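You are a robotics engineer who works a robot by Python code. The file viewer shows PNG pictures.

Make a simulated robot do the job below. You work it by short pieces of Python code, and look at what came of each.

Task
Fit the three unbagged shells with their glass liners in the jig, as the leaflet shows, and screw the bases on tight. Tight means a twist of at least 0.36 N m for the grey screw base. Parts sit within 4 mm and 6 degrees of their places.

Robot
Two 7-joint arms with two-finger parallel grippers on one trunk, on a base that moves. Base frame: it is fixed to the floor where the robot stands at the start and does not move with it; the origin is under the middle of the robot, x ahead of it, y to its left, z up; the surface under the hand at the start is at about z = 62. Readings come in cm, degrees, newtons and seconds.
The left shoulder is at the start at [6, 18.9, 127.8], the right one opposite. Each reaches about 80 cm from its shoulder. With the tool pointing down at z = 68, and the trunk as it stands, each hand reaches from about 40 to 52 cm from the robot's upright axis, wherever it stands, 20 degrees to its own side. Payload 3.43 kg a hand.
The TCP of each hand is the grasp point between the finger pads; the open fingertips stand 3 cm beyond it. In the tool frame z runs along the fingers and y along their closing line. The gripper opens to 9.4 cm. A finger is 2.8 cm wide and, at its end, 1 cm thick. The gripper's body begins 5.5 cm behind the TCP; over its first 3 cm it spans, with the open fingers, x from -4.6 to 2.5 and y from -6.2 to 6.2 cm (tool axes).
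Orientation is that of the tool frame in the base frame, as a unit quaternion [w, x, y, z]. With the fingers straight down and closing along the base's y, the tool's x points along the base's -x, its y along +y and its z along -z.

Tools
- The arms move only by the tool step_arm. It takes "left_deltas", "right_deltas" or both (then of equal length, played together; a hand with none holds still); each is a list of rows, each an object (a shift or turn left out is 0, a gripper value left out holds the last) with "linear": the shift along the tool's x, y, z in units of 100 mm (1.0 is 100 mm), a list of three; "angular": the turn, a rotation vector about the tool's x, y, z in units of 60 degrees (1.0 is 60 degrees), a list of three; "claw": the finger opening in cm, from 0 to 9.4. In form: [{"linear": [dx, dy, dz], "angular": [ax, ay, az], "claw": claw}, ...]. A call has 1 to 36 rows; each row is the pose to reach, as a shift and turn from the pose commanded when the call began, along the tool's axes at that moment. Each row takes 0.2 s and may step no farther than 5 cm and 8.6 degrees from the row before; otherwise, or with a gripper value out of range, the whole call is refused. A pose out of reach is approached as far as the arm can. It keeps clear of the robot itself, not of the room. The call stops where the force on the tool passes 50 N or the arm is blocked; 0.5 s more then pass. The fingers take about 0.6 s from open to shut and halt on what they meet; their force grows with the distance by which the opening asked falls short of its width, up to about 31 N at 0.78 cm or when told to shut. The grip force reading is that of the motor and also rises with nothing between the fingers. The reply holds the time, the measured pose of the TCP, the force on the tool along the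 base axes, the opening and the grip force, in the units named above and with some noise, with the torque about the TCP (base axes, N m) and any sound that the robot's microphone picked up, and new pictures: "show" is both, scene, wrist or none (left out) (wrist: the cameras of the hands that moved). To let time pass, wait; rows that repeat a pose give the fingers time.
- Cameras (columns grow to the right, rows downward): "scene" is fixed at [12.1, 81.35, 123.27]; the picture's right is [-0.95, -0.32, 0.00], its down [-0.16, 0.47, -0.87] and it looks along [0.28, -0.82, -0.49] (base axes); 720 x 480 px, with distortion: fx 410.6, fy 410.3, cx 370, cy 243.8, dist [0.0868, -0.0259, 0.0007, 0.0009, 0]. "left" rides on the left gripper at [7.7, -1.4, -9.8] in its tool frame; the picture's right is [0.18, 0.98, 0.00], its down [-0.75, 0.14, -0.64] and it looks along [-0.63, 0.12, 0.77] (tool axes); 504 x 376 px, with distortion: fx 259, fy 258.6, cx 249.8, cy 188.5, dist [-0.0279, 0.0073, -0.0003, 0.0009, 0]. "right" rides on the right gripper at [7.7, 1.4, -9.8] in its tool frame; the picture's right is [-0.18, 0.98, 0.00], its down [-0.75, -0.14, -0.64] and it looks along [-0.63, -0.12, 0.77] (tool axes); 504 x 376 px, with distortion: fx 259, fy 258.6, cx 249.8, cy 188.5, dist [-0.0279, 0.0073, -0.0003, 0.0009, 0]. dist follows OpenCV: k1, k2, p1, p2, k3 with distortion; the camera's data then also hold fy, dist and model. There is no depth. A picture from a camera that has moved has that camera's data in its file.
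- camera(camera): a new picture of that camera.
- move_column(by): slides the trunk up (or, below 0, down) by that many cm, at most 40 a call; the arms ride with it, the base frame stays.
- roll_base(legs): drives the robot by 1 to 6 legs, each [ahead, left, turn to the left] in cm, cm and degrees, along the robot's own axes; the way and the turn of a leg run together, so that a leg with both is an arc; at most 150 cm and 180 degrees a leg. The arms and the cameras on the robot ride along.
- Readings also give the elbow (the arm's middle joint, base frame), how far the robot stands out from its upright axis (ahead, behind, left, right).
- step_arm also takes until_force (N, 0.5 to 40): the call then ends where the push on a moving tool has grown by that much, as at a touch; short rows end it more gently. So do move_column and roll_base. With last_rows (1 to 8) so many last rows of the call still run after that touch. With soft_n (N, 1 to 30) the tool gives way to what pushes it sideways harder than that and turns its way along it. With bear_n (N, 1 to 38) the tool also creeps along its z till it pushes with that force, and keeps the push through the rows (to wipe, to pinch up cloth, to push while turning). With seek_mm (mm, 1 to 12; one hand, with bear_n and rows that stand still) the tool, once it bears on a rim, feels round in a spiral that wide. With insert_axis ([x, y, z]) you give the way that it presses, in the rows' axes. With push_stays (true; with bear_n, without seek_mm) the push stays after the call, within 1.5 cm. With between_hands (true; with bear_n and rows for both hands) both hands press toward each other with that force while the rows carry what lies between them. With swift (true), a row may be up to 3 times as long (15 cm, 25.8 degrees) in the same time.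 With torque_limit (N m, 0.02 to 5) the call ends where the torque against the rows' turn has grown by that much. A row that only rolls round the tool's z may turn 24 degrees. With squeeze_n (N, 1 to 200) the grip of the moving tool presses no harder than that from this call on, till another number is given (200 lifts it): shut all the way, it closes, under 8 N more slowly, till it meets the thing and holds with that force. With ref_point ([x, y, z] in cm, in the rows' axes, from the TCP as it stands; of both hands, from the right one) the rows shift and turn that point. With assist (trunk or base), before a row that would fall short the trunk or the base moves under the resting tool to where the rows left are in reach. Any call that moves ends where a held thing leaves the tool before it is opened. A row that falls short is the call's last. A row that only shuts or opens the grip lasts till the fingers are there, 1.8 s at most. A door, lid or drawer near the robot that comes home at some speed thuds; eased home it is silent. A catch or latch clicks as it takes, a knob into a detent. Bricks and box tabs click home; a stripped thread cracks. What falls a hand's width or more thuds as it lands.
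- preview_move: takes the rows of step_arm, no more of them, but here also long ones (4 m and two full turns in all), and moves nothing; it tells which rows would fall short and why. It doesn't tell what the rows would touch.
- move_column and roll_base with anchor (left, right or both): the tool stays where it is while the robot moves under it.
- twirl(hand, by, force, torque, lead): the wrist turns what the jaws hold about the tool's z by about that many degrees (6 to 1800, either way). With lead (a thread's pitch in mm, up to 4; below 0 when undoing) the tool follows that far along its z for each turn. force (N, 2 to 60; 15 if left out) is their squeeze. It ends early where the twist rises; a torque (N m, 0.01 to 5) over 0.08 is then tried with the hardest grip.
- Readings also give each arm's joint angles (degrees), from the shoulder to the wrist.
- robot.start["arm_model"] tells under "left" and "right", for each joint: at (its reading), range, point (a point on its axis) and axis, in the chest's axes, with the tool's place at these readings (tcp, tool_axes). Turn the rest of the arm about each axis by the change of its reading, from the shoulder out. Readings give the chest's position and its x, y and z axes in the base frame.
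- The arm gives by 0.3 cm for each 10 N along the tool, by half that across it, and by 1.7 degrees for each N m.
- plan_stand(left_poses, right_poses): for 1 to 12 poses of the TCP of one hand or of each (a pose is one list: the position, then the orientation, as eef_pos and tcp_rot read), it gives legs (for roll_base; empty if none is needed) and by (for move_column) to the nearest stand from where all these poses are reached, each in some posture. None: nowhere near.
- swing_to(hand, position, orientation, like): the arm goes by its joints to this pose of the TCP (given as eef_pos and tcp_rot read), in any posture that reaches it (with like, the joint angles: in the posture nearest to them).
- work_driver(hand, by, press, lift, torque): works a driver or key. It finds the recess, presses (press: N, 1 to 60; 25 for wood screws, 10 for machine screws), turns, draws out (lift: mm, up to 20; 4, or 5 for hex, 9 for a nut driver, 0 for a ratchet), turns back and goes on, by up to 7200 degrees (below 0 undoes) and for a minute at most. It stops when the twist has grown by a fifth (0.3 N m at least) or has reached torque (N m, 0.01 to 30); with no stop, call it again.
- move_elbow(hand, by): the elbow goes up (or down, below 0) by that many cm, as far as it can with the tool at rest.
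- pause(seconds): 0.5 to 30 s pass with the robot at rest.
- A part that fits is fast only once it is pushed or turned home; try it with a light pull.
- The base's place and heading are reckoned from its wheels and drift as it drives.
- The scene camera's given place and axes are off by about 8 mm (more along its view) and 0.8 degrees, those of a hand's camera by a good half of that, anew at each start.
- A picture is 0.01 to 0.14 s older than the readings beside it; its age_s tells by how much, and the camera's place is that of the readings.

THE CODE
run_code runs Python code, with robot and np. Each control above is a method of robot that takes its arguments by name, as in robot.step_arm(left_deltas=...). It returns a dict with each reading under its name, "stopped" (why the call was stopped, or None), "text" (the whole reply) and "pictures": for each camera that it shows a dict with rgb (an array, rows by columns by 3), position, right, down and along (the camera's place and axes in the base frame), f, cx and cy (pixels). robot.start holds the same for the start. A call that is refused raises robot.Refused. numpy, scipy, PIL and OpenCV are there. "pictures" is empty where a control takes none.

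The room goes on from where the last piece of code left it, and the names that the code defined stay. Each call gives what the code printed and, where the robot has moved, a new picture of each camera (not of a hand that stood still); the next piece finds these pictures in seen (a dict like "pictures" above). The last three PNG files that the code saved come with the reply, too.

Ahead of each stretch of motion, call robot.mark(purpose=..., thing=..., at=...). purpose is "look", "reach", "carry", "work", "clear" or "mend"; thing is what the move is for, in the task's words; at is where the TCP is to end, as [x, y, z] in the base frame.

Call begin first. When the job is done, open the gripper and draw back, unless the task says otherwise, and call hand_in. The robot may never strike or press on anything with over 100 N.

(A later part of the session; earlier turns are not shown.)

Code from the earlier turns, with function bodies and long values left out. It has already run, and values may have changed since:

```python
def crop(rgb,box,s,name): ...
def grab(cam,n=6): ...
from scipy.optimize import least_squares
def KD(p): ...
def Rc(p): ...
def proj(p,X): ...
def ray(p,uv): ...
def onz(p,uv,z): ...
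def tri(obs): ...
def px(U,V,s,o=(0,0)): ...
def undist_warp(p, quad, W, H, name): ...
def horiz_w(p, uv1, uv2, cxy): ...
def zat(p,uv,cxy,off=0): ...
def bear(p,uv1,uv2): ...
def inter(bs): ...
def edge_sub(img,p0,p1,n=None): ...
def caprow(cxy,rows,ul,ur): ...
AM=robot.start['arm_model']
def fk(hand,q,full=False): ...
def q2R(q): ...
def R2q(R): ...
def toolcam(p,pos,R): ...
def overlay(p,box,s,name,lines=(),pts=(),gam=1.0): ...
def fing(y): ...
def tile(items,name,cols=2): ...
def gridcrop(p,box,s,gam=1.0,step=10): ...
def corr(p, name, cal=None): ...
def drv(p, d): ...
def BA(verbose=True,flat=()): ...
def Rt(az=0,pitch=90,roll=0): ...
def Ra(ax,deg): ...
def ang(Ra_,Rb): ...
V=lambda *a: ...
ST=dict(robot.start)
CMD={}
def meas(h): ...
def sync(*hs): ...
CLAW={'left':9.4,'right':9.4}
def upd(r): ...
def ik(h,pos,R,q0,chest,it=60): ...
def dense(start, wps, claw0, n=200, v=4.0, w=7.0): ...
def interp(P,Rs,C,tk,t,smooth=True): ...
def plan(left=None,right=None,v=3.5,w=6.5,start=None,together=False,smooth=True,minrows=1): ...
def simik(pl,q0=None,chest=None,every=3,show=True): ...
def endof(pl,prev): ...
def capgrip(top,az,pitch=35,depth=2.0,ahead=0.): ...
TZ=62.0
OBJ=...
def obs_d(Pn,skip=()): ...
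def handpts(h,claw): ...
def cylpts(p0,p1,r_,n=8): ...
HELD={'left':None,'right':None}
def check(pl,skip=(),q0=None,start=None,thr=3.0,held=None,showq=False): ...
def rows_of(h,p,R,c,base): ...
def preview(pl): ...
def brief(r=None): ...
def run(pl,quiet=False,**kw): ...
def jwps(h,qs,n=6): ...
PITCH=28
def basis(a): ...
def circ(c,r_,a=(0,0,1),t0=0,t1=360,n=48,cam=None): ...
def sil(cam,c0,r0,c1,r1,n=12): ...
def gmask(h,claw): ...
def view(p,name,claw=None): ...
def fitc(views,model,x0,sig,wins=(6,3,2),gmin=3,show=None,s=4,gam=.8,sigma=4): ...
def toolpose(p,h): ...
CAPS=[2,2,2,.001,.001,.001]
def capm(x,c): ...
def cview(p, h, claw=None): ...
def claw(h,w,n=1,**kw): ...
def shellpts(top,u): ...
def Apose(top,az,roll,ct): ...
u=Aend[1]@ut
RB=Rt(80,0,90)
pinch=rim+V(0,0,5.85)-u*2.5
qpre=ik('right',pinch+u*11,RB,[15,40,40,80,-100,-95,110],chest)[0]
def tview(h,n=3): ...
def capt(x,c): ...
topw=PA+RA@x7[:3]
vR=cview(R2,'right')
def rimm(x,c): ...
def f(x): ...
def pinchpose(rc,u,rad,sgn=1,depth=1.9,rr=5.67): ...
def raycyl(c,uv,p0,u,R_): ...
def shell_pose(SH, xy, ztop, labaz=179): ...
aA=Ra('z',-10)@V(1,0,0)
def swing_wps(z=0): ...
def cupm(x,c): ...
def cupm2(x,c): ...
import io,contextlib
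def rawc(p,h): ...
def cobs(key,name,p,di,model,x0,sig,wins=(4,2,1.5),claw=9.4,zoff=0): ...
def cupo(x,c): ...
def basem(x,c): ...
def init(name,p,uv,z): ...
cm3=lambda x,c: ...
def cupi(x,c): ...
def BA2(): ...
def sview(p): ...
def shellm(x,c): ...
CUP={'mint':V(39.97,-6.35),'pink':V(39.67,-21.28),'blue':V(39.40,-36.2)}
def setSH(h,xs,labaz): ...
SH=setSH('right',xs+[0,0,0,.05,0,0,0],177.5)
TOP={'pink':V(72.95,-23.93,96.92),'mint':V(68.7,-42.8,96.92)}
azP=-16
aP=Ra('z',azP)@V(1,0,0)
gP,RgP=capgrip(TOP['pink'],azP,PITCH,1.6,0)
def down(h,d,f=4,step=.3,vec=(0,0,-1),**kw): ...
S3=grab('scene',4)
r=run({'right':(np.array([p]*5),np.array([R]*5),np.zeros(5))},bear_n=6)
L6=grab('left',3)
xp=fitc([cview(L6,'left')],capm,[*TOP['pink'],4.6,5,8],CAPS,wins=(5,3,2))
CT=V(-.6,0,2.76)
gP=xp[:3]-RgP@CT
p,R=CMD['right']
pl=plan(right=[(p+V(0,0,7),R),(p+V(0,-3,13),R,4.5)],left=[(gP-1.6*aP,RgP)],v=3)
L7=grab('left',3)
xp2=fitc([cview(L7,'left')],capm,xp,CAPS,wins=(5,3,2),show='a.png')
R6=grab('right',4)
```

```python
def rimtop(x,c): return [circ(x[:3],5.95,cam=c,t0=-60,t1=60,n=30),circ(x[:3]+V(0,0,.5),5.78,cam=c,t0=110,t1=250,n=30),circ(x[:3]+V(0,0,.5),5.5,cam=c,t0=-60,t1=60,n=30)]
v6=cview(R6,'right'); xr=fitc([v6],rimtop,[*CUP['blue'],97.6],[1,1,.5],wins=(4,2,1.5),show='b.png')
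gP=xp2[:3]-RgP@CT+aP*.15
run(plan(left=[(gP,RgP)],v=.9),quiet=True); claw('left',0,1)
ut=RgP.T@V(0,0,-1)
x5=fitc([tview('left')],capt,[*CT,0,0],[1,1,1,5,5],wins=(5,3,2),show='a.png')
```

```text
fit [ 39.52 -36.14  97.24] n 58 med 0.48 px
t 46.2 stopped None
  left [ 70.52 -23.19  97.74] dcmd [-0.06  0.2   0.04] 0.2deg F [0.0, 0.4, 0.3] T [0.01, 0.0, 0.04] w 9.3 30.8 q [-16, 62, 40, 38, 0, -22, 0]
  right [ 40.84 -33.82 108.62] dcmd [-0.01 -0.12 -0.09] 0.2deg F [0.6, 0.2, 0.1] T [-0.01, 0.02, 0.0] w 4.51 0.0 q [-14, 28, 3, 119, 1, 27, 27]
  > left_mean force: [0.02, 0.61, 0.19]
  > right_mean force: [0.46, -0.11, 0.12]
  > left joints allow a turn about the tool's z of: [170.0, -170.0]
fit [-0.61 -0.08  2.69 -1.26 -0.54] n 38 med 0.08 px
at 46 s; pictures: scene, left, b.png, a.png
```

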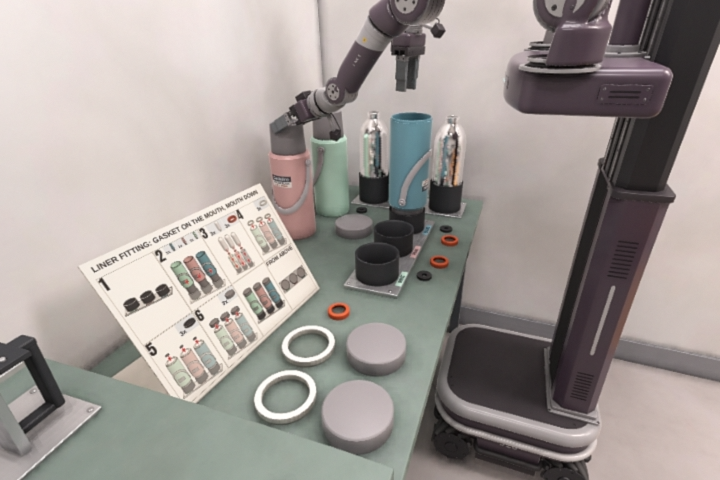

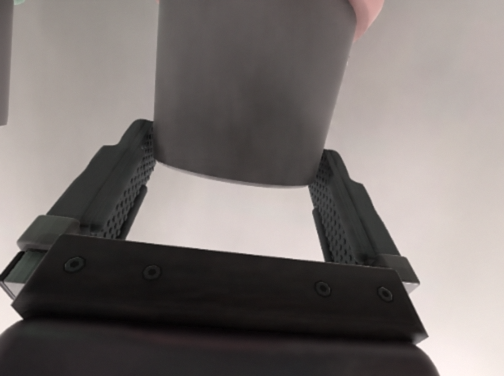

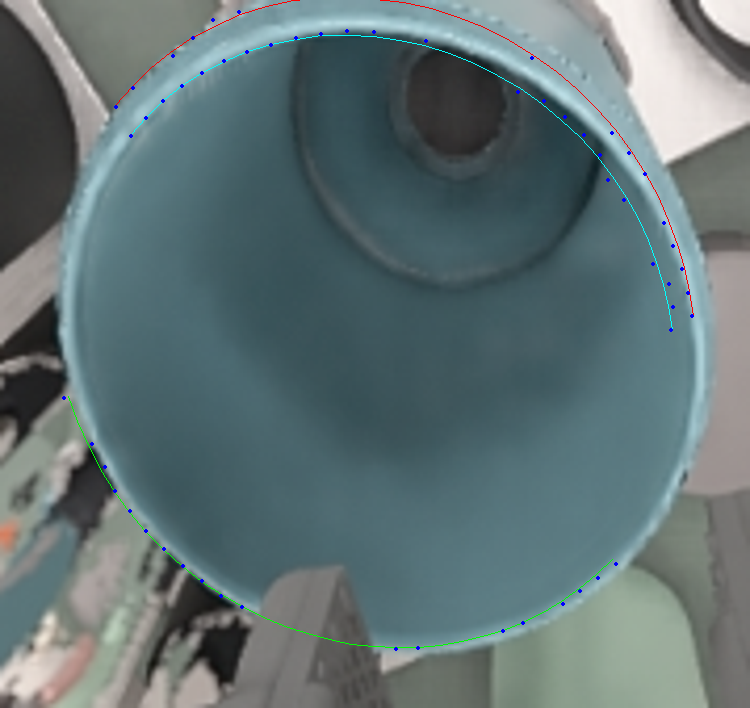

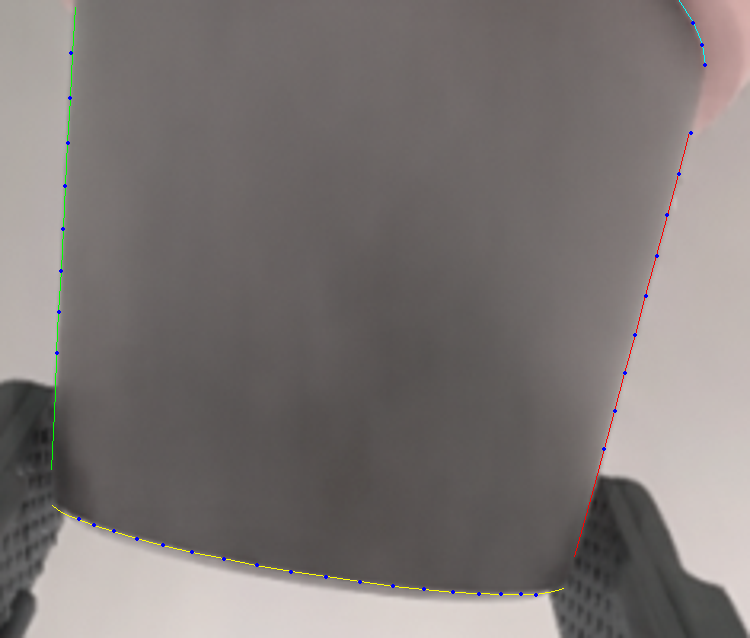

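```python
ct=x5[:3]; OBJ.pop('pink'); HELD['left']=shellpts(ct,ut)
Aend=Apose((51,10,111),-10,-90,ct)
wa=[Apose(xp2[:3]+V(-1,.3,3.5),azP,0,ct),Apose((62,-12,102.5),-12,-6,ct),Apose((55,0,105.5),-9,-42,ct),Aend]
chest=np.array(ST['chest position'])
qmid=ik('right',V(43,-40,112),Rt(3,42),[-3,10,36,131,0,-44,0],chest)[0]
wb=[(V(42,-37,111),Rt(8,66)),(V(43,-40,112),Rt(3,42))]+jwps('right',[qmid,qpre],4)[:-1]+[(pinch+u*11,RB,4.5)]
pl=plan(left=wa,right=wb,w=6,v=3); check(pl,showq=4); preview(pl)
```

```text
left 0 [ 70. -23.  99.] [-17.  61.  40.  38.   1. -22.  -1.] 0.0 0.0
right 0 [ 41. -34. 109.] [-13.  28.   3. 120.   1.  26.  24.] 0.0 0.0
left 4 [ 66. -20. 102.] [-14.  43.  52.  52.  -3. -28.   3.] 0.0 0.0
right 4 [ 42. -36. 111.] [-10.  19.   7. 130.  -3.   6.   6.] 0.0 0.0
left 8 [ 60. -12. 103.] [ -5.  27.  63.  67. -14. -40.  12.] 0.0 0.0
right 8 [ 43. -39. 112.] [ -4.   6.  27. 133.  -0. -28.  -0.] 0.0 0.0
left 12 [ 56.  -6. 104.] [  7.  20.  65.  77. -32. -48.  29.] 0.0 0.0
right 12 [ 47. -38. 114.] [ -1.   8.  35. 126. -14. -48.  16.] 0.0 0.0
left 16 [ 53.  -0. 106.] [ 23.  22.  61.  82. -56. -59.  54.] 0.0 0.0
right 16 [ 51. -35. 116.] [  5.  16.  32. 118. -39. -60.  44.] 0.0 0.0
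left 20 [ 51.   4. 107.] [ 34.  27.  56.  81. -71. -68.  73.] 0.0 0.0
right 20 [ 50. -32. 117.] [  9.  24.  30. 113. -59. -73.  64.] 0.0 0.0
left 24 [ 49.   8. 109.] [ 42.  33.  51.  79. -81. -78.  91.] 0.0 0.0
right 24 [ 48. -32. 117.] [ 13.  32.  27. 108. -78. -83.  84.] 0.0 0.0
left 28 [ 49.  11. 111.] [ 47.  39.  46.  75. -85. -87. 108.] 0.0 0.0
right 28 [ 44. -33. 117.] [ 17.  38.  24. 104. -96. -91. 103.] 0.0 0.0
left 29 [ 48.  11. 111.] [ 47.  40.  46.  75. -85. -88. 109.] 0.0 0.0
right 29 [ 43. -33. 117.] [ 18.  38.  24. 104. -97. -92. 104.] 0.0 0.0
rows 30 ikerr {'left': [0.0, 0.0], 'right': [0.0, 0.0]} near {('left', 'held', 'table'): (0.9, 0)}
PREVIEW right hand would fall short: row 8, 9, 10, 11, 12, 13 (row 8: joint 2 at its end (1 is at the shoulder); short by 0.4 cm and 3.0 degrees; another posture of the arm reaches the last pose; with assist the robot looks for a place from which the rows are in reach)
at 46 s; pictures: scene
```

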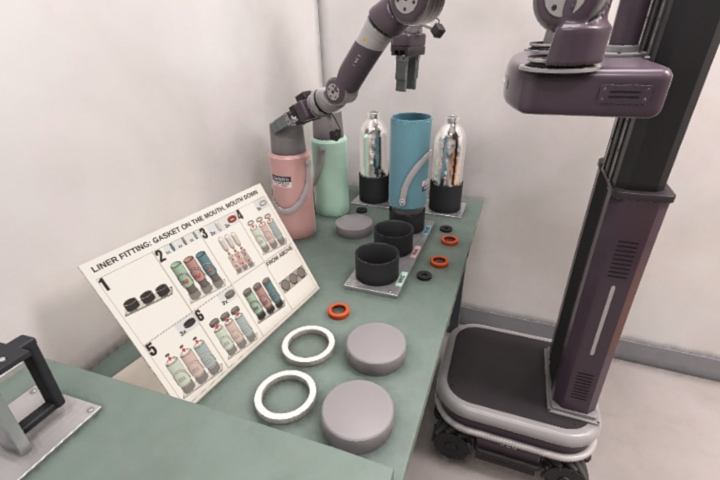

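```python
def shoulder(h): return np.array(ST['chest position'])+np.array(AM[h]['point'][1])
def inplane(h,p,pitch,roll=0):
    s=shoulder(h); return (np.array(p,float),Rt(np.degrees(np.arctan2(p[1]-s[1],p[0]-s[0])),pitch,roll))
def pv(pl):
    r=preview(pl); return 'every row is in reach' in r['text']
wb=[inplane('right',V(46,-35,110.5),70,12),inplane('right',V(50,-36.5,112),42,15)]
qmid=ik('right',*wb[-1],[-3,10,36,131,0,-44,0],chest)[0]
wb+=jwps('right',[qmid,qpre],4)[:-1]+[(pinch+u*11,RB,4.5)]
pl=plan(left=wa,right=wb,w=6,v=3); check(pl,showq=0)
if pv(pl):
    robot.mark(purpose='carry',thing='pink shell',at=Aend[0].tolist())
    run(pl); x7=fitc([tview('left')],capt,x5,[1,1,1,5,5],wins=(6,3,2))
    R2=grab('right',4); crop(R2['rgb'],(0,0,504,376),3,'a.png')
```

```text
rows 27 ikerr {'left': [0.0, 0.0], 'right': [0.0, 0.0]} near {('left', 'held', 'table'): (1.0, 0)}
PREVIEW right hand would fall short: row 8, 9, 10, 11, 12, 13, 14, 15, 16, 17, 18, 19, 20, 21, 22, 23, 24, 25, 26, 27 (row 8: joint 2 at its end (1 is at the shoulder); short by 0.3 cm and 3.0 degrees; another posture of the arm reaches the last pose; with assist the robot looks for a place from which the rows are in reach)
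at 46 s; pictures: scene
```

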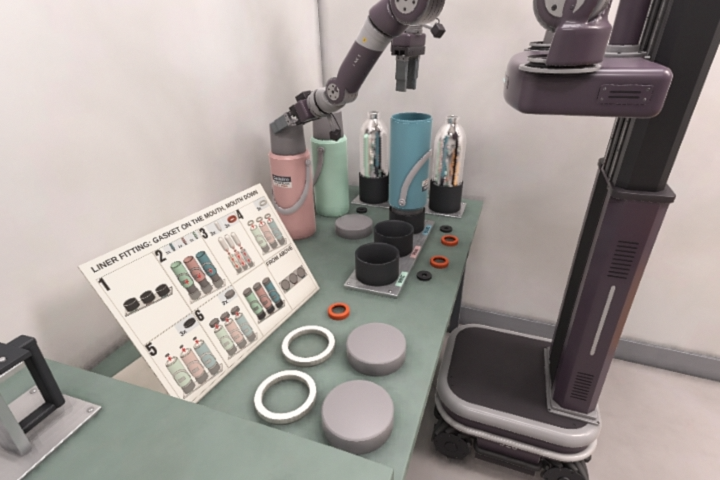

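```python
qn=np.array(ST['right_joint angles']); print(qn)
def prev_txt(pl):
    with contextlib.redirect_stdout(io.StringIO()): r=preview(pl)
    return r['text'][:230]
import time
for nm_,qs in dict(a=[qn,V(-10,22,10,122,1,-35,27),qpre],b=[qn,V(-14,28,3,119,1,-35,27),qpre],c=[qn,V(-8,15,22,126,-2,-30,40),qpre],d=[qn,qpre],e=[qn,V(-12,20,20,120,1,-40,60),qpre]).items():
    wb=jwps('right',qs,4)[:-1]+[(pinch+u*11,RB,4.5)]
    pl=plan(right=wb,w=6,v=3); print(nm_,len(pl['right'][0]),'minz',pl['right'][0][:,2].min().round(1),'maxx',pl['right'][0][:,0].max().round(1),prev_txt(pl))
```

```text
[-13.7  28.1   3.3 119.3   1.3  27.1  27. ]
a 27 minz 108.8 maxx 57.8 right hand would fall short: row 9, 10, 11, 12, 13, 14, 15 (row 9: joint 2 at its end (1 is at the shoulder); short by 1.5 cm and 5.0 degrees; another posture of the arm reaches the last pose; with assist the robot looks for a pla
b 27 minz 108.8 maxx 59.8 right hand would fall short: row 10, 11, 12, 13, 14, 15, 16, 17, 18, 19, 20, 21, 22, 23, 24, 25, 26, 27 (row 10: joint 2 at its end (1 is at the shoulder); short by 2.1 cm and 6.0 degrees; another posture of the arm reaches the la
c 25 minz 108.6 maxx 53.4 every row is in reach
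d 22 minz 108.5 maxx 56.3 every row is in reach
e 26 minz 108.7 maxx 56.1 right hand would fall short: row 9, 10, 11, 12, 13, 14, 15, 16 (row 9: joint 2 at its end (1 is at the shoulder); short by 0.4 cm and 2.0 degrees; another posture of the arm reaches the last pose; with assist the robot looks for a
at 46 s; pictures: scene
```

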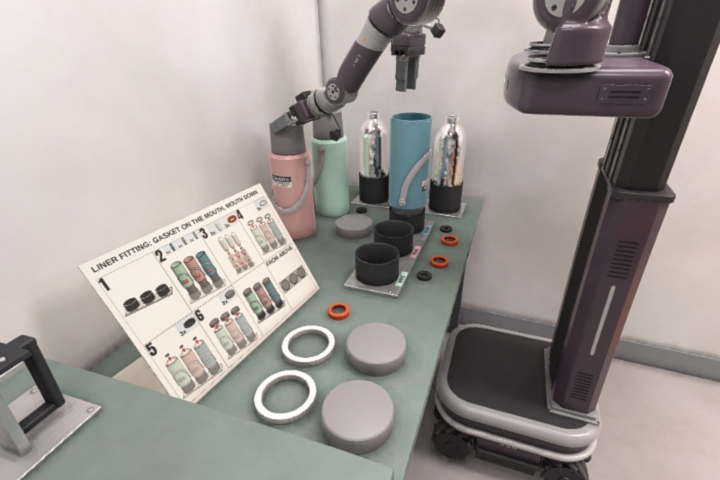

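```python
wb=jwps('right',[qn,V(-8,15,22,126,-2,-30,40),qpre],4)[:-1]+[(pinch+u*11,RB,4.5)]
pl=plan(left=wa,right=wb,w=6,v=3); check(pl,showq=0)
if pv(pl):
    robot.mark(purpose='carry',thing='pink shell',at=Aend[0].tolist())
    run(pl); x7=fitc([tview('left')],capt,x5,[1,1,1,5,5],wins=(6,3,2))
    R2=grab('right',4); crop(R2['rgb'],(0,0,504,376),3,'a.png')
```

```text
rows 25 ikerr {'left': [0.0, 0.0], 'right': [0.0, 0.0]} near {('left', 'held', 'table'): (1.1, 0)}
PREVIEW every row is in reach
t 53.3 stopped None
  left [ 48.37  11.32 110.92] dcmd [-0.13  0.14  0.  ] 0.1deg F [0.3, 0.2, -1.5] T [0.4, 0.0, 0.01] w 9.3 30.9 q [48, 41, 43, 77, -86, -89, 109]
  right [ 43.43 -32.58 116.55] dcmd [-0.03  0.16 -0.3 ] 0.4deg F [-0.8, 0.2, 0.3] T [0.02, -0.02, -0.02] w 4.51 0.0 q [17, 42, 17, 108, -97, -91, 103]
  > left joints allow a turn about the tool's z of: [300.0, -60.0]
  > right joints allow a turn about the tool's z of: [60.0, -300.0]
fit [-0.73 -0.04  2.73 -1.01 -1.23] n 39 med 0.10 px
at 53 s; pictures: scene, right, left, a.png
```

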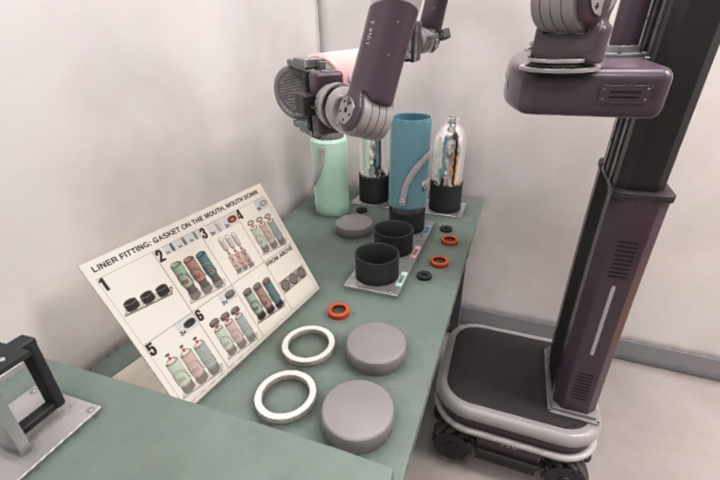

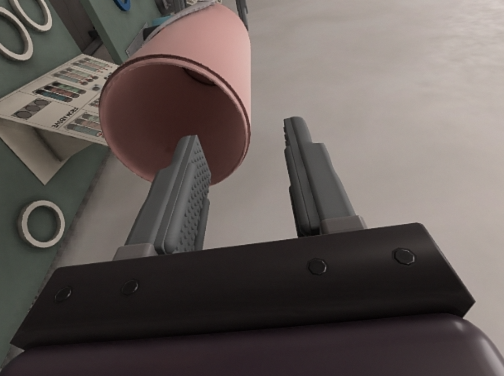

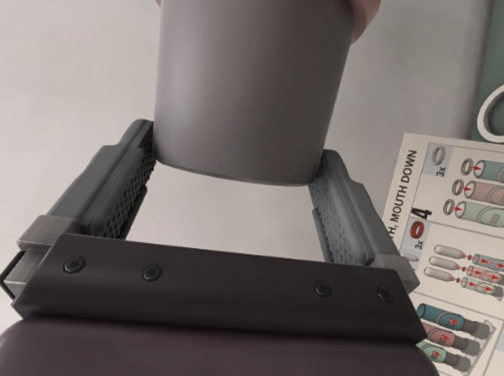

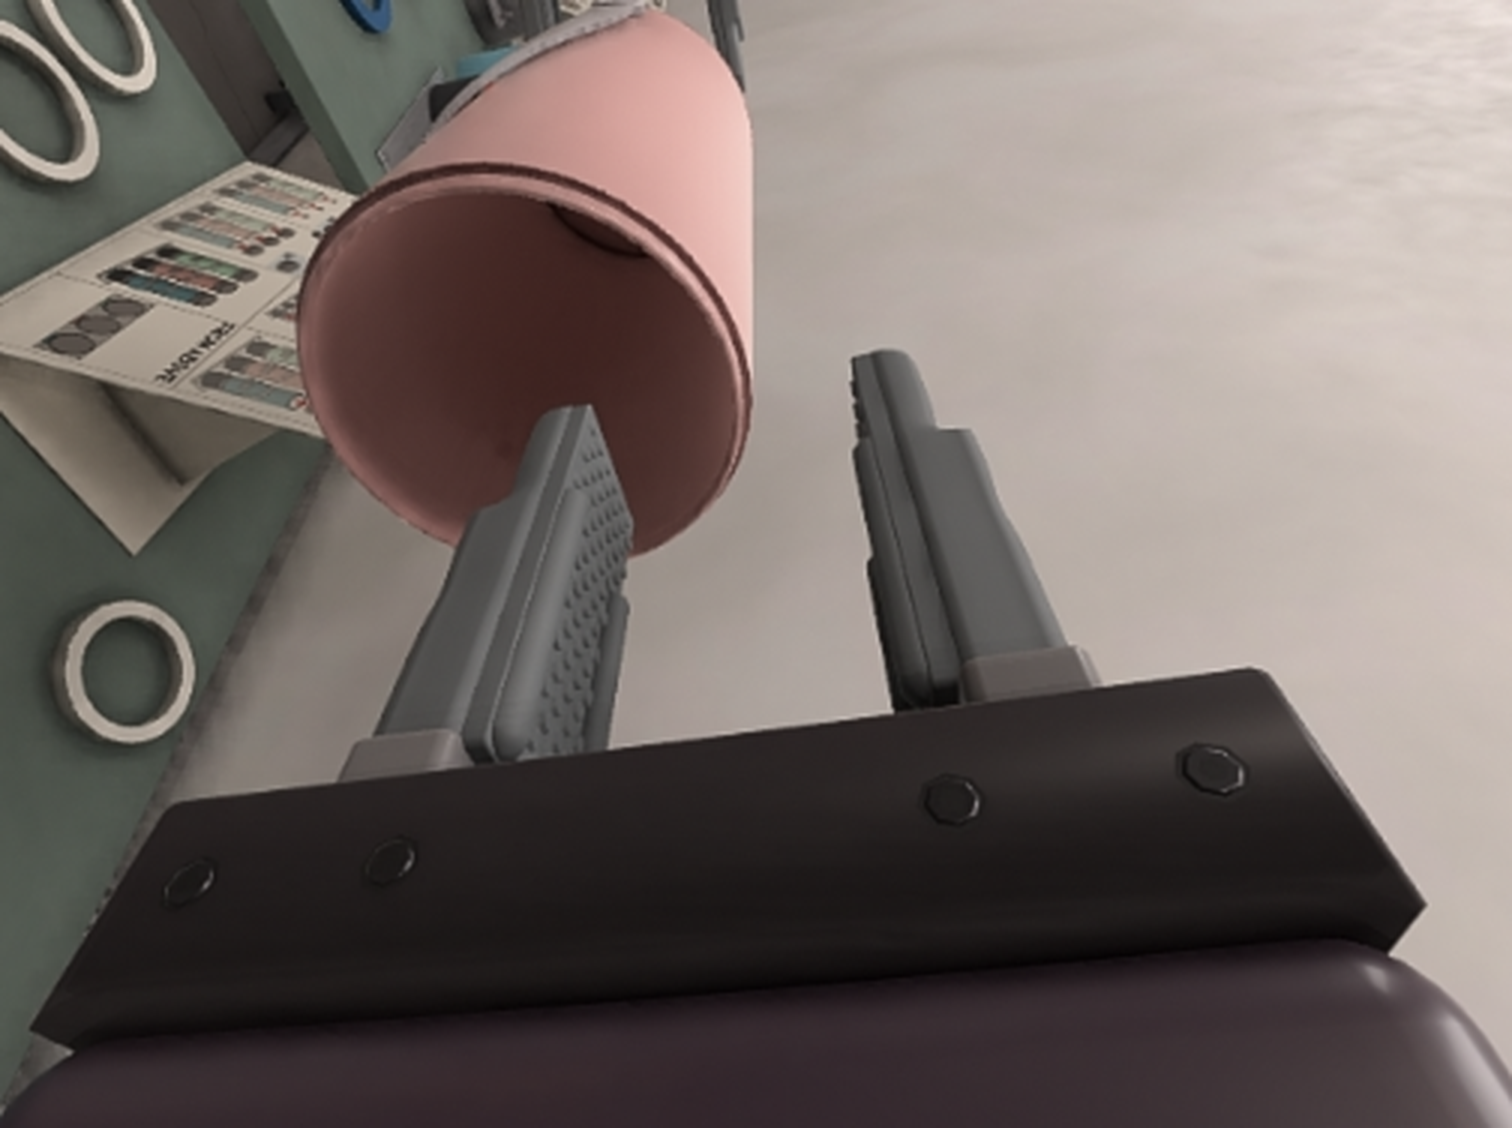

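```python
def findrim(uvs,x7):
    global topw,vR
    PA,RA=CMD['left']; topw=PA+RA@x7[:3]; vR=cview(R2,'right'); uw=RA@ut
    def f(x):
        u=(x-topw)/np.linalg.norm(x-topw); d=ray(vR,uvs); t=((x-vR['position'])@u)/(d@u); return np.linalg.norm(vR['position']+d*t[:,None]-x,axis=1)-5.95
    x=least_squares(f,topw+uw*34.3).x
    def m(x,c):
        u=(x-topw)/np.linalg.norm(x-topw); return [circ(x,5.95,u,cam=c,t0=-60,t1=60,n=30),circ(x+u*.5,5.8,u,cam=c,t0=115,t1=245,n=30)]
    x=fitc([vR],m,x,[.5,.5,.5],wins=(1.5,1.2),show='a.png'); print('len',np.linalg.norm(x-topw)); return x,(x-topw)/np.linalg.norm(x-topw)
rc0,u0=findrim([px(*q,3) for q in [(480,161),(590,183),(700,280),(752,400),(730,490),(660,546),(440,545),(350,475),(300,370),(305,275),(380,185)]],x7); print(rc0,u0)
pp,RP=pinchpose(rc0,u0,(0,0,1)); print(pp,ang(RP,RB))
robot.mark(purpose='reach',thing='pink shell rim',at=pp.tolist())
run(plan(right=[(pp+u0*6,RP,4.0),(pp,RP,3.5)],v=2.5),quiet=True); claw('right',0,1)
# label: upright it faced 87 deg, i.e. 103 deg from the left hand's approach line
labA=RgP.T@V(np.cos(np.radians(87.4)),np.sin(np.radians(87.4)),0); labw=CMD['left'][1]@labA
PB,RBc=CMD['right']; SH=dict(rc=RBc.T@(rc0-PB),u=RBc.T@u0,lab=RBc.T@labw); print(SH)
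HELD['left']=None; HELD['right']=shellpts(SH['rc']-SH['u']*34.3,SH['u'])
over=shell_pose(SH,CUP['pink']+[.7,.5],74); print(over[0],over[1][:,1])
PA,RA=CMD['left']
plA=plan(left=[(PA,RA,9.4),(PA-u0*2.5-aA*1.5,RA),(PA-u0*5-aA*6,RA)],v=3)
wsw=[(V(44,-19,116.5),Rt(70,20,90)),(V(42,-17.5,114.5),Rt(52,42,90)),inplane('right',V(43,-17,112.5),58,92),inplane('right',V(45,-18,110),76,104)]
pB=plan(right=wsw+[over],start=endof(plA,CMD),w=6); check(pB,start=endof(plA,CMD),showq=3); pv(pB)
```

```text
fit [ 46.41 -23.77 110.91] n 37 med 0.08 px
len 34.16394023726269
[ 46.41 -23.77 110.91] [-0.14 -0.99 -0.  ]
[ 46.67 -21.9  116.59] 2.102423808592923
t 55.9 stopped None
  left [ 48.48  11.5  110.78] dcmd [-0.02  0.32 -0.14] 0.7deg F [0.6, 0.1, -4.2] T [0.39, -0.36, 0.0] w 9.3 30.5 q [48, 42, 43, 76, -86, -89, 108]
  right [ 46.73 -21.8  116.19] dcmd [ 0.06  0.1  -0.4 ] 0.4deg F [-0.7, -0.3, 2.0] T [0.39, 0.36, 0.02] w 0.86 30.9 q [0, 45, 16, 103, -82, -88, 107]
  > left_mean force: [0.09, -0.11, -3.65]
  > right_mean force: [-0.11, -0.02, 0.96]
  > right joints allow a turn about the tool's z of: [60.0, -290.0]
{'rc': array([ 0.  , -5.67, -1.9 ]), 'u': array([-0., -0., -1.]), 'lab': array([ 0.23, -0.97,  0.01])}
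[ 45.91 -19.56 106.4 ] [ 0.98  0.21 -0.  ]
right 0 [ 46. -22. 117.] [ -0.  43.  16. 105. -82. -86. 106.] 0.0 0.0
right 3 [ 44. -19. 117.] [ -7.  30.  17. 118. -71. -67. 106.] 0.0 0.0
right 6 [ 43. -18. 116.] [-16.  21.  16. 125. -56. -48. 108.] 0.0 0.0
right 9 [ 42. -17. 114.] [-27.  18.  14. 126. -40. -27. 110.] 0.0 0.0
right 12 [ 43. -17. 113.] [-33.  19.  13. 119. -23.  -7. 111.] 0.0 0.0
right 15 [ 44. -17. 111.] [-34.  24.  15. 106.  -5.  13. 105.] 0.0 0.0
right 18 [ 45. -19. 108.] [-31.  35.  10.  94.   0.  34. 106.] 0.0 0.0
right 20 [ 46. -20. 106.] [-29.  42.   8.  88.   0.  42. 107.] 0.0 0.0
rows 21 ikerr {'right': [0.0, 0.0]} near {}
PREVIEW every row is in reach
at 56 s; pictures: scene, right, a.png
```

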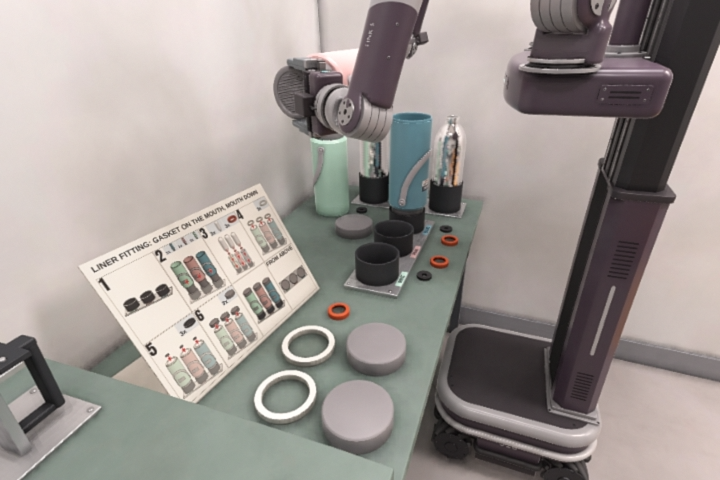

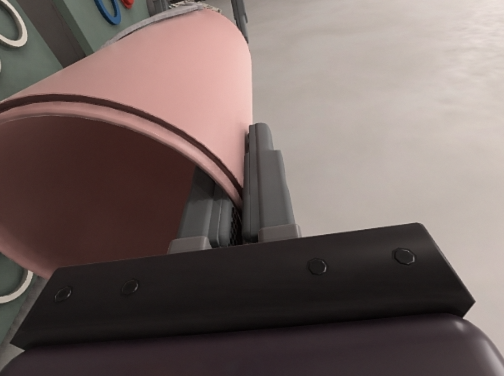

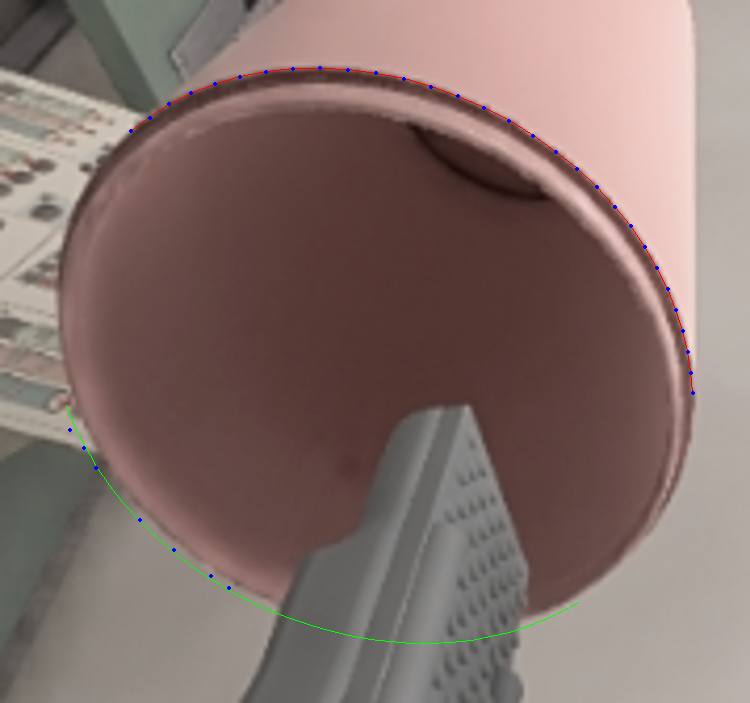

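```python
robot.mark(purpose='clear',thing='pink shell cap',at=plA['left'][0][-1].tolist())
run(plA,quiet=True)
robot.mark(purpose='carry',thing='pink shell',at=(over[0]-V(0,0,10.7)).tolist())
pB=plan(right=wsw+[over],w=6); run(pB)
R5=grab('right',4); S2=grab('scene',4); crop(S2['rgb'],(340,90,480,300),5,'b.png')
PB,RBc=CMD['right']; x0=[*(PB+RBc@SH['rc']),0,0,.48,5.49]
v5=cview(R5,'right'); vS2=sview(S2)
xs=fitc([v5,vS2],shellm,x0,[.5,.5,.5,1,1,.05,.05],wins=(4,3,2),show='a.png'); print('cap at',xs[:2]-xs[3:5])
```

```text
t 62.9 stopped None
  left [ 43.16  17.55 110.83] dcmd [-0.12  0.38 -0.09] 0.5deg F [-0.3, 0.3, -0.2] T [0.02, -0.03, -0.03] w 9.4 0.1 q [59, 44, 41, 74, -96, -93, 112]
  right [ 45.82 -19.73 106.1 ] dcmd [-0.09 -0.17 -0.3 ] 0.6deg F [0.7, 0.1, 0.7] T [0.03, -0.16, 0.03] w 0.87 31.1 q [-30, 40, 12, 86, -1, 42, 108]
  > right joints allow a turn about the tool's z of: [60.0, -280.0]
fit [ 40.49 -20.79 108.48   1.    -0.46   1.09   5.85] n 111 med 0.17 px
cap at [ 39.49 -20.33]
at 63 s; pictures: scene, right, left, b.png, a.png
```

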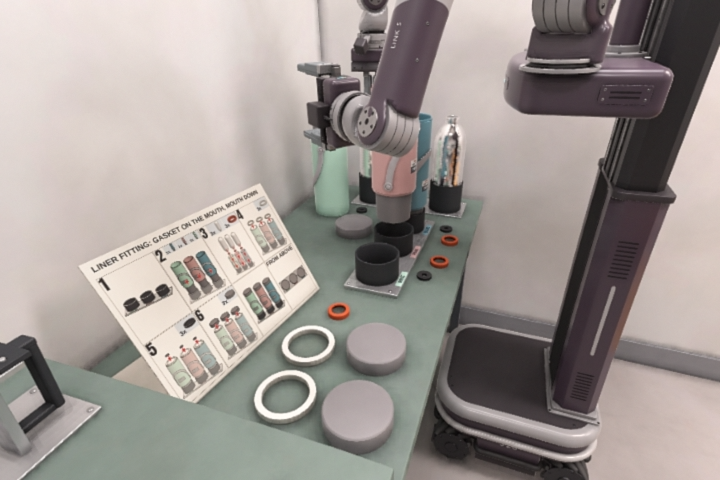

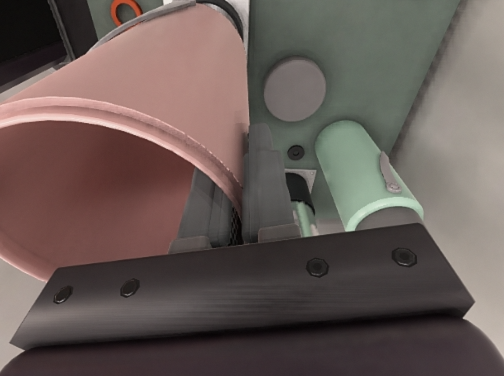

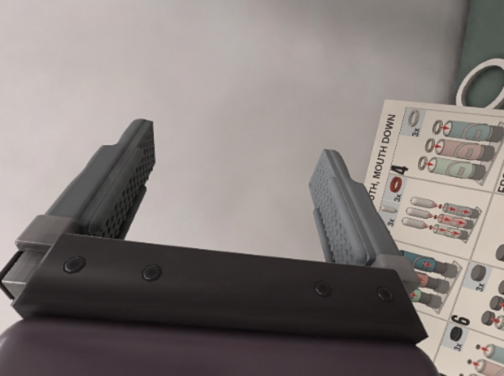

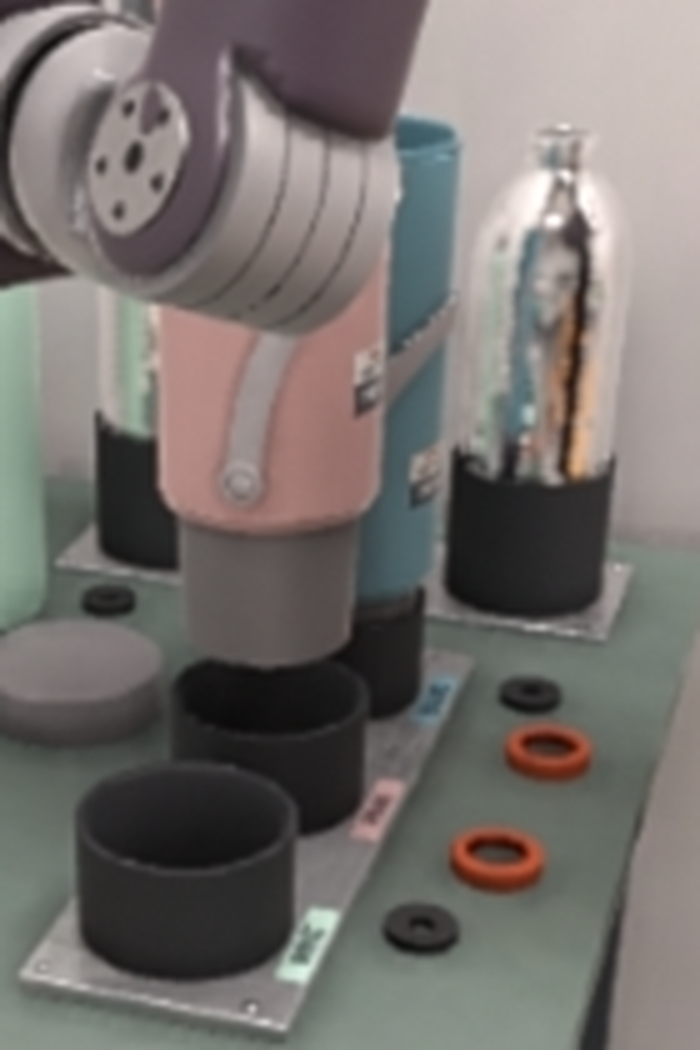

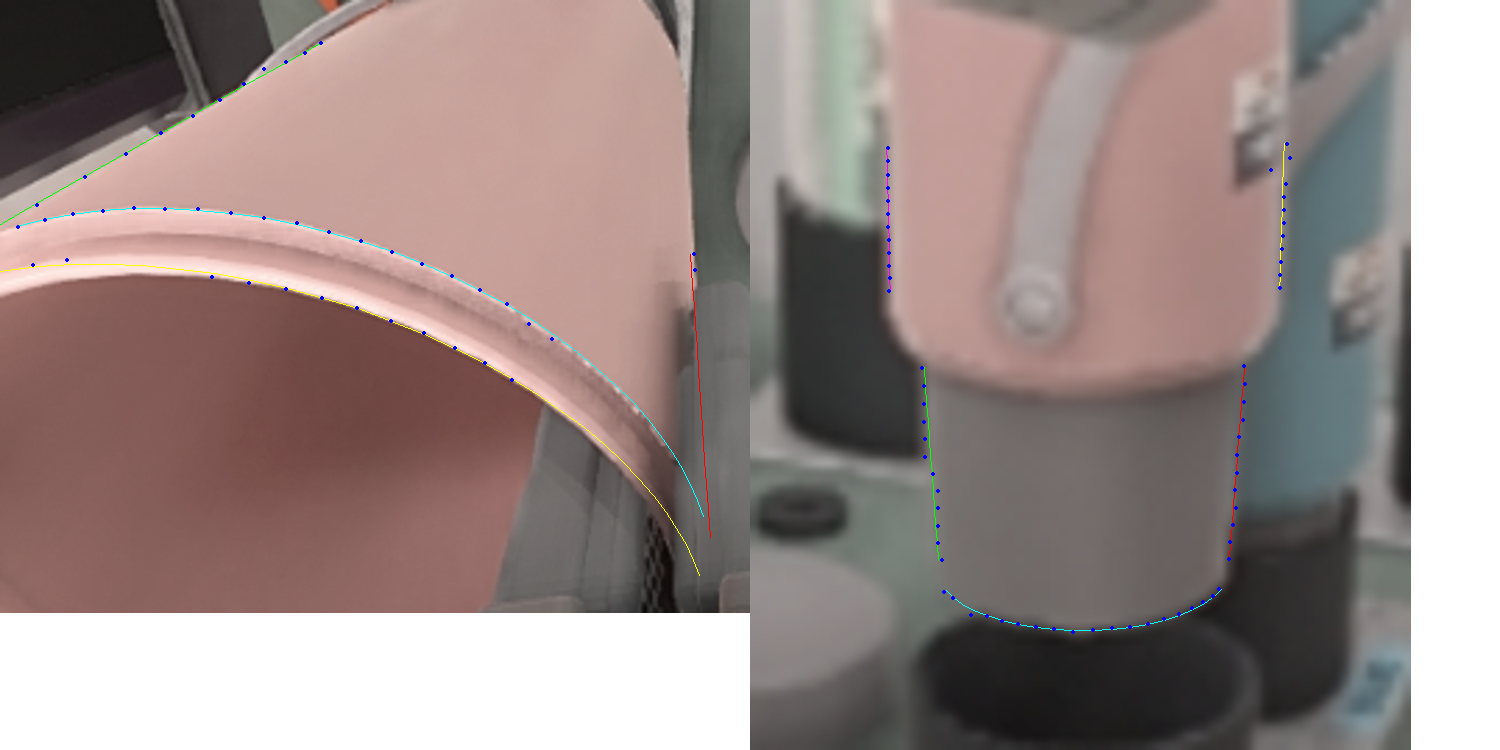

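```python
def shellm2(x,c):
    rc=x[:3]; u=V(x[3]/34.3,x[4]/34.3,1); u/=np.linalg.norm(u); top=rc-u*34.3
    if c['name']=='scene': return shellm(np.r_[x,0,0],c)
    return sil(c,rc-u*.5,5.95,rc-u*8,5.95)[1:]+sil(c,rc-u*4,5.95,rc-u*20,5.95)[:1]+[circ(rc,5.95,u,cam=c,t0=-45,t1=45,n=30),circ(rc+u*.48,5.49,u,cam=c,t0=-45,t1=45,n=30)]
xs=fitc([v5,vS2],shellm2,xs[:5],[.5,.5,.5,1,1],wins=(4,2,1.5),show='a.png'); print('cap at',xs[:2]-xs[3:5])
X,rad,_=raycyl(vS2,px(239,482,5,(340,90)),V(*(xs[:2]-xs[3:5]*.68),0),V(0,0,1),6.4); piv=np.degrees(np.arctan2(rad[1],rad[0])); print('pivot',piv)
X,rad,_=raycyl(v5,(395,188),V(*TOP['mint'][:2],0),V(0,0,1),6.4); print('mint pivot',X,np.degrees(np.arctan2(rad[1],rad[0])))
SH=setSH('right',xs,piv+90)
w1=shell_pose(SH,CUP['pink'],71.5); w2=shell_pose(SH,CUP['pink'],64.6)
OBJ['mint']=[(68.7,-42.8,6.3,TZ,89),(68.7,-42.8,5,88,96.9)]
azM=-31; aM=Ra('z',azM)@V(1,0,0); RgM=Rt(azM,PITCH); gM=TOP['mint']-RgM@CT
wa=[(V(48,6,109),Rt(-27,15,-50)),(V(57,-10,105),Rt(-18,25,-12))]
pl=plan(left=wa,right=[w1,w2],v=3.5); check(pl,skip=('cupP',),showq=0); pv(pl)
```

```text
fit [ 40.55 -20.77 108.59   1.    -0.48] n 123 med 0.32 px
cap at [ 39.55 -20.29]
pivot 92.17098194278826
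mint pivot [ 68.96 -36.41  85.99] 87.67431143354109
rows 14 ikerr {'left': [0.0, 0.0], 'right': [0.0, 0.0]} near {('right', 'held', 'blueJ'): (2.2, 4), ('Lhand', 'Rhand'): (-1.1, 13), ('right', 'held', 'table'): (2.2, 13)}
PREVIEW every row is in reach
at 63 s; pictures: scene, a.png
```

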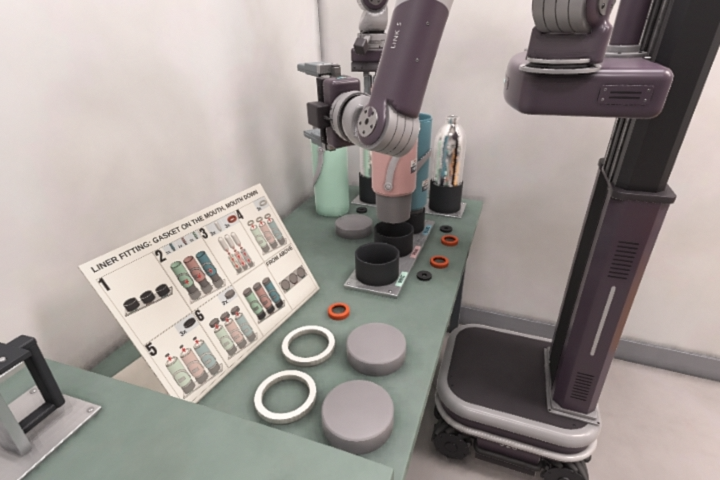

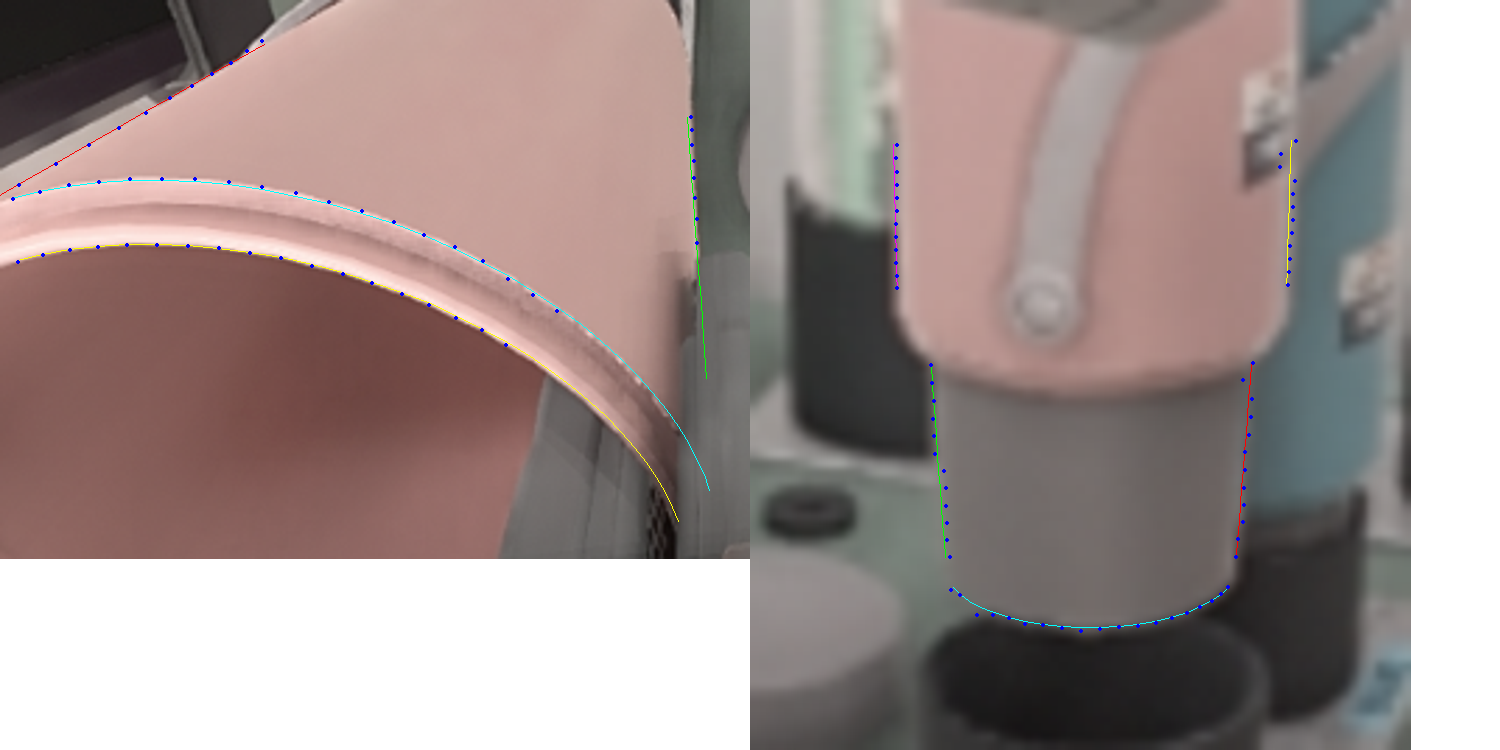

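```python
pl=plan(left=[(V(50,7,109.5),Rt(-30,14,-55))],right=[w1,w2],v=2.5); check(pl,skip=('cupP',)); 
if pv(pl):
    run(pl); r=down('right',2.0,4,.3); print('cap face',(meas('right')[0]+CMD['right'][1]@(SH['rc']-SH['u']*34.3)))
```

```text
rows 8 ikerr {'left': [0.0, 0.0], 'right': [0.0, 0.0]} near {('right', 'held', 'blueJ'): (2.2, 2), ('right', 'held', 'table'): (2.2, 7)}
PREVIEW every row is in reach
t 64.8 stopped None
  left [ 49.95   7.35 109.49] dcmd [-0.05  0.35 -0.01] 0.4deg F [0.4, 0.1, -0.5] T [0.0, -0.01, 0.07] w 9.4 0.0 q [39, 26, 52, 85, -74, -71, 72]
  right [ 45.12 -20.42  96.37] dcmd [-0.03 -0.02 -0.48] 0.4deg F [-0.8, -0.1, -0.2] T [0.08, -0.09, -0.01] w 0.87 30.9 q [-30, 49, 18, 84, -4, 28, 114]
  > left joints allow a turn about the tool's z of: [260.0, -100.0]
  > right joints allow a turn about the tool's z of: [50.0, -280.0]
t 66.3 stopped stopped in row 5 (right hand): the force on the tool changed by as much as was asked; the commanded pose now lies on the row's line, as far along as the tool got
  left [ 49.92   7.39 109.49] dcmd [-0.08  0.39 -0.01] 0.6deg F [0.1, 0.1, 0.2] T [0.02, 0.05, -0.01] w 9.4 0.1 q [39, 26, 52, 85, -75, -71, 72]
  right [ 45.29 -20.41  95.77] dcmd [ 0.14 -0.01  0.92] 0.4deg F [0.9, -0.8, 0.6] T [0.07, -0.11, -0.03] w 0.86 31.1 q [-30, 50, 18, 83, -4, 28, 114]
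  > right joints allow a turn about the tool's z of: [50.0, -280.0]
  > stopped in row 5 (right hand): the force on the tool changed by as much as was asked; the commanded pose now lies on the row's line, as far along as the tool got
cap face [ 39.99 -21.26  63.49]
at 66 s; pictures: scene, right, left
```

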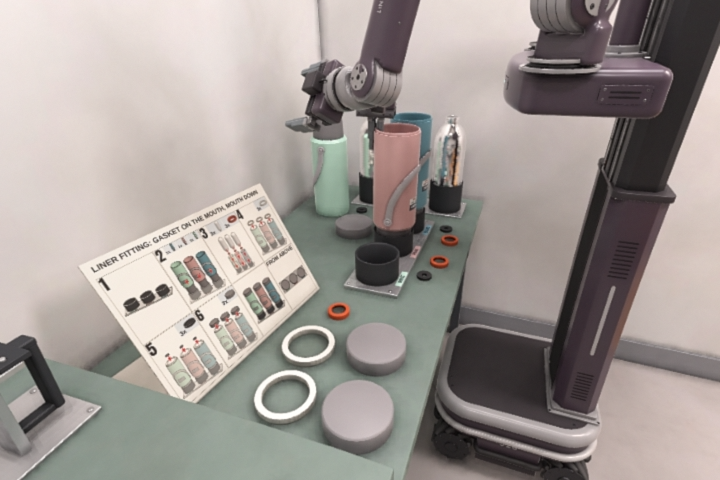

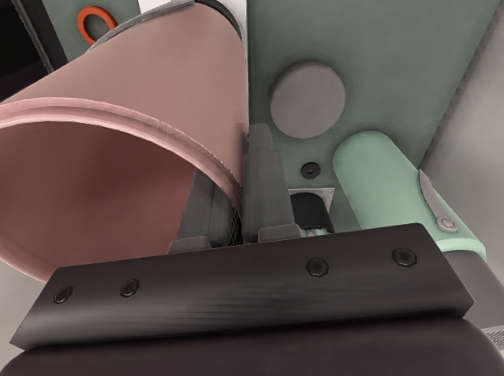

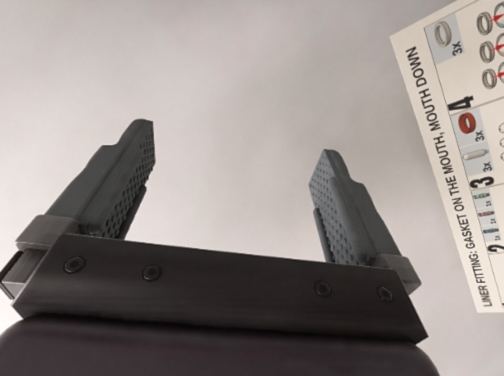

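```python
HELD['right']=None; OBJ['pinkJ']=[(*CUP['pink'],6.4,70,98.2)]
p,R=CMD['right']
robot.mark(purpose='clear',thing='pink shell',at=[40,-52,113])
run(plan(right=[(p,R,2.8),(p+V(0,0,8),R)],v=3),quiet=True)
R6=grab('right',3)
wb=[(V(43,-30,110),Rt(-50,90),4.5),inplane('right',V(38,-52,112),86,0)]
wa=[(V(53,0,108.5),Rt(-26,20,-35)),(V(57,-18,106),Rt(-24,27,-6)),(V(60,-32,102),Rt(-29,28,0)),(gM-4.5*aM+V(0,0,.2),RgM)]
pl=plan(left=wa,right=wb,v=3.5); check(pl,showq=4); pv(pl)
```

```text
left 0 [ 50.   6. 109.] [ 37.  25.  53.  86. -72. -69.  69.] 0.0 0.0
right 0 [ 45. -21. 104.] [-29.  39.  16.  88.  -2.  36. 111.] 0.0 0.0
left 4 [ 54.  -3. 108.] [ 17.  17.  60.  87. -49. -56.  42.] 0.0 0.0
right 4 [ 44. -26. 109.] [-23.  29.  15.  97.   0.  38.  83.] 0.0 0.0
left 8 [ 57. -17. 106.] [ -9.  19.  62.  78. -20. -43.  15.] 0.0 0.0
right 8 [ 42. -33. 111.] [-14.  21.  16. 105.  -0.  37.  57.] 0.0 0.0
left 12 [ 59. -30. 103.] [-24.  35.  55.  61.  -7. -34.   4.] 0.0 0.0
right 12 [ 40. -43. 112.] [  1.  14.  18. 113.  -1.  33.  29.] 0.0 0.0
left 16 [ 63. -39.  98.] [-32.  60.  41.  40.   2. -24.  -1.] 0.0 0.0
right 16 [ 38. -52. 112.] [ 17.  11.  18. 116.   0.  30.  -0.] 0.0 0.0
rows 17 ikerr {'left': [0.0, 0.0], 'right': [0.0, 0.0]} near {('right', 'hand', 'pinkJ'): (2.9, 0), ('left', 'hand', 'pinkJ'): (0.4, 12), ('left', 'hand', 'blueJ'): (2.4, 15), ('left', 'hand', 'mint'): (1.5, 16)}
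PREVIEW every row is in reach
at 69 s; pictures: scene, right
```

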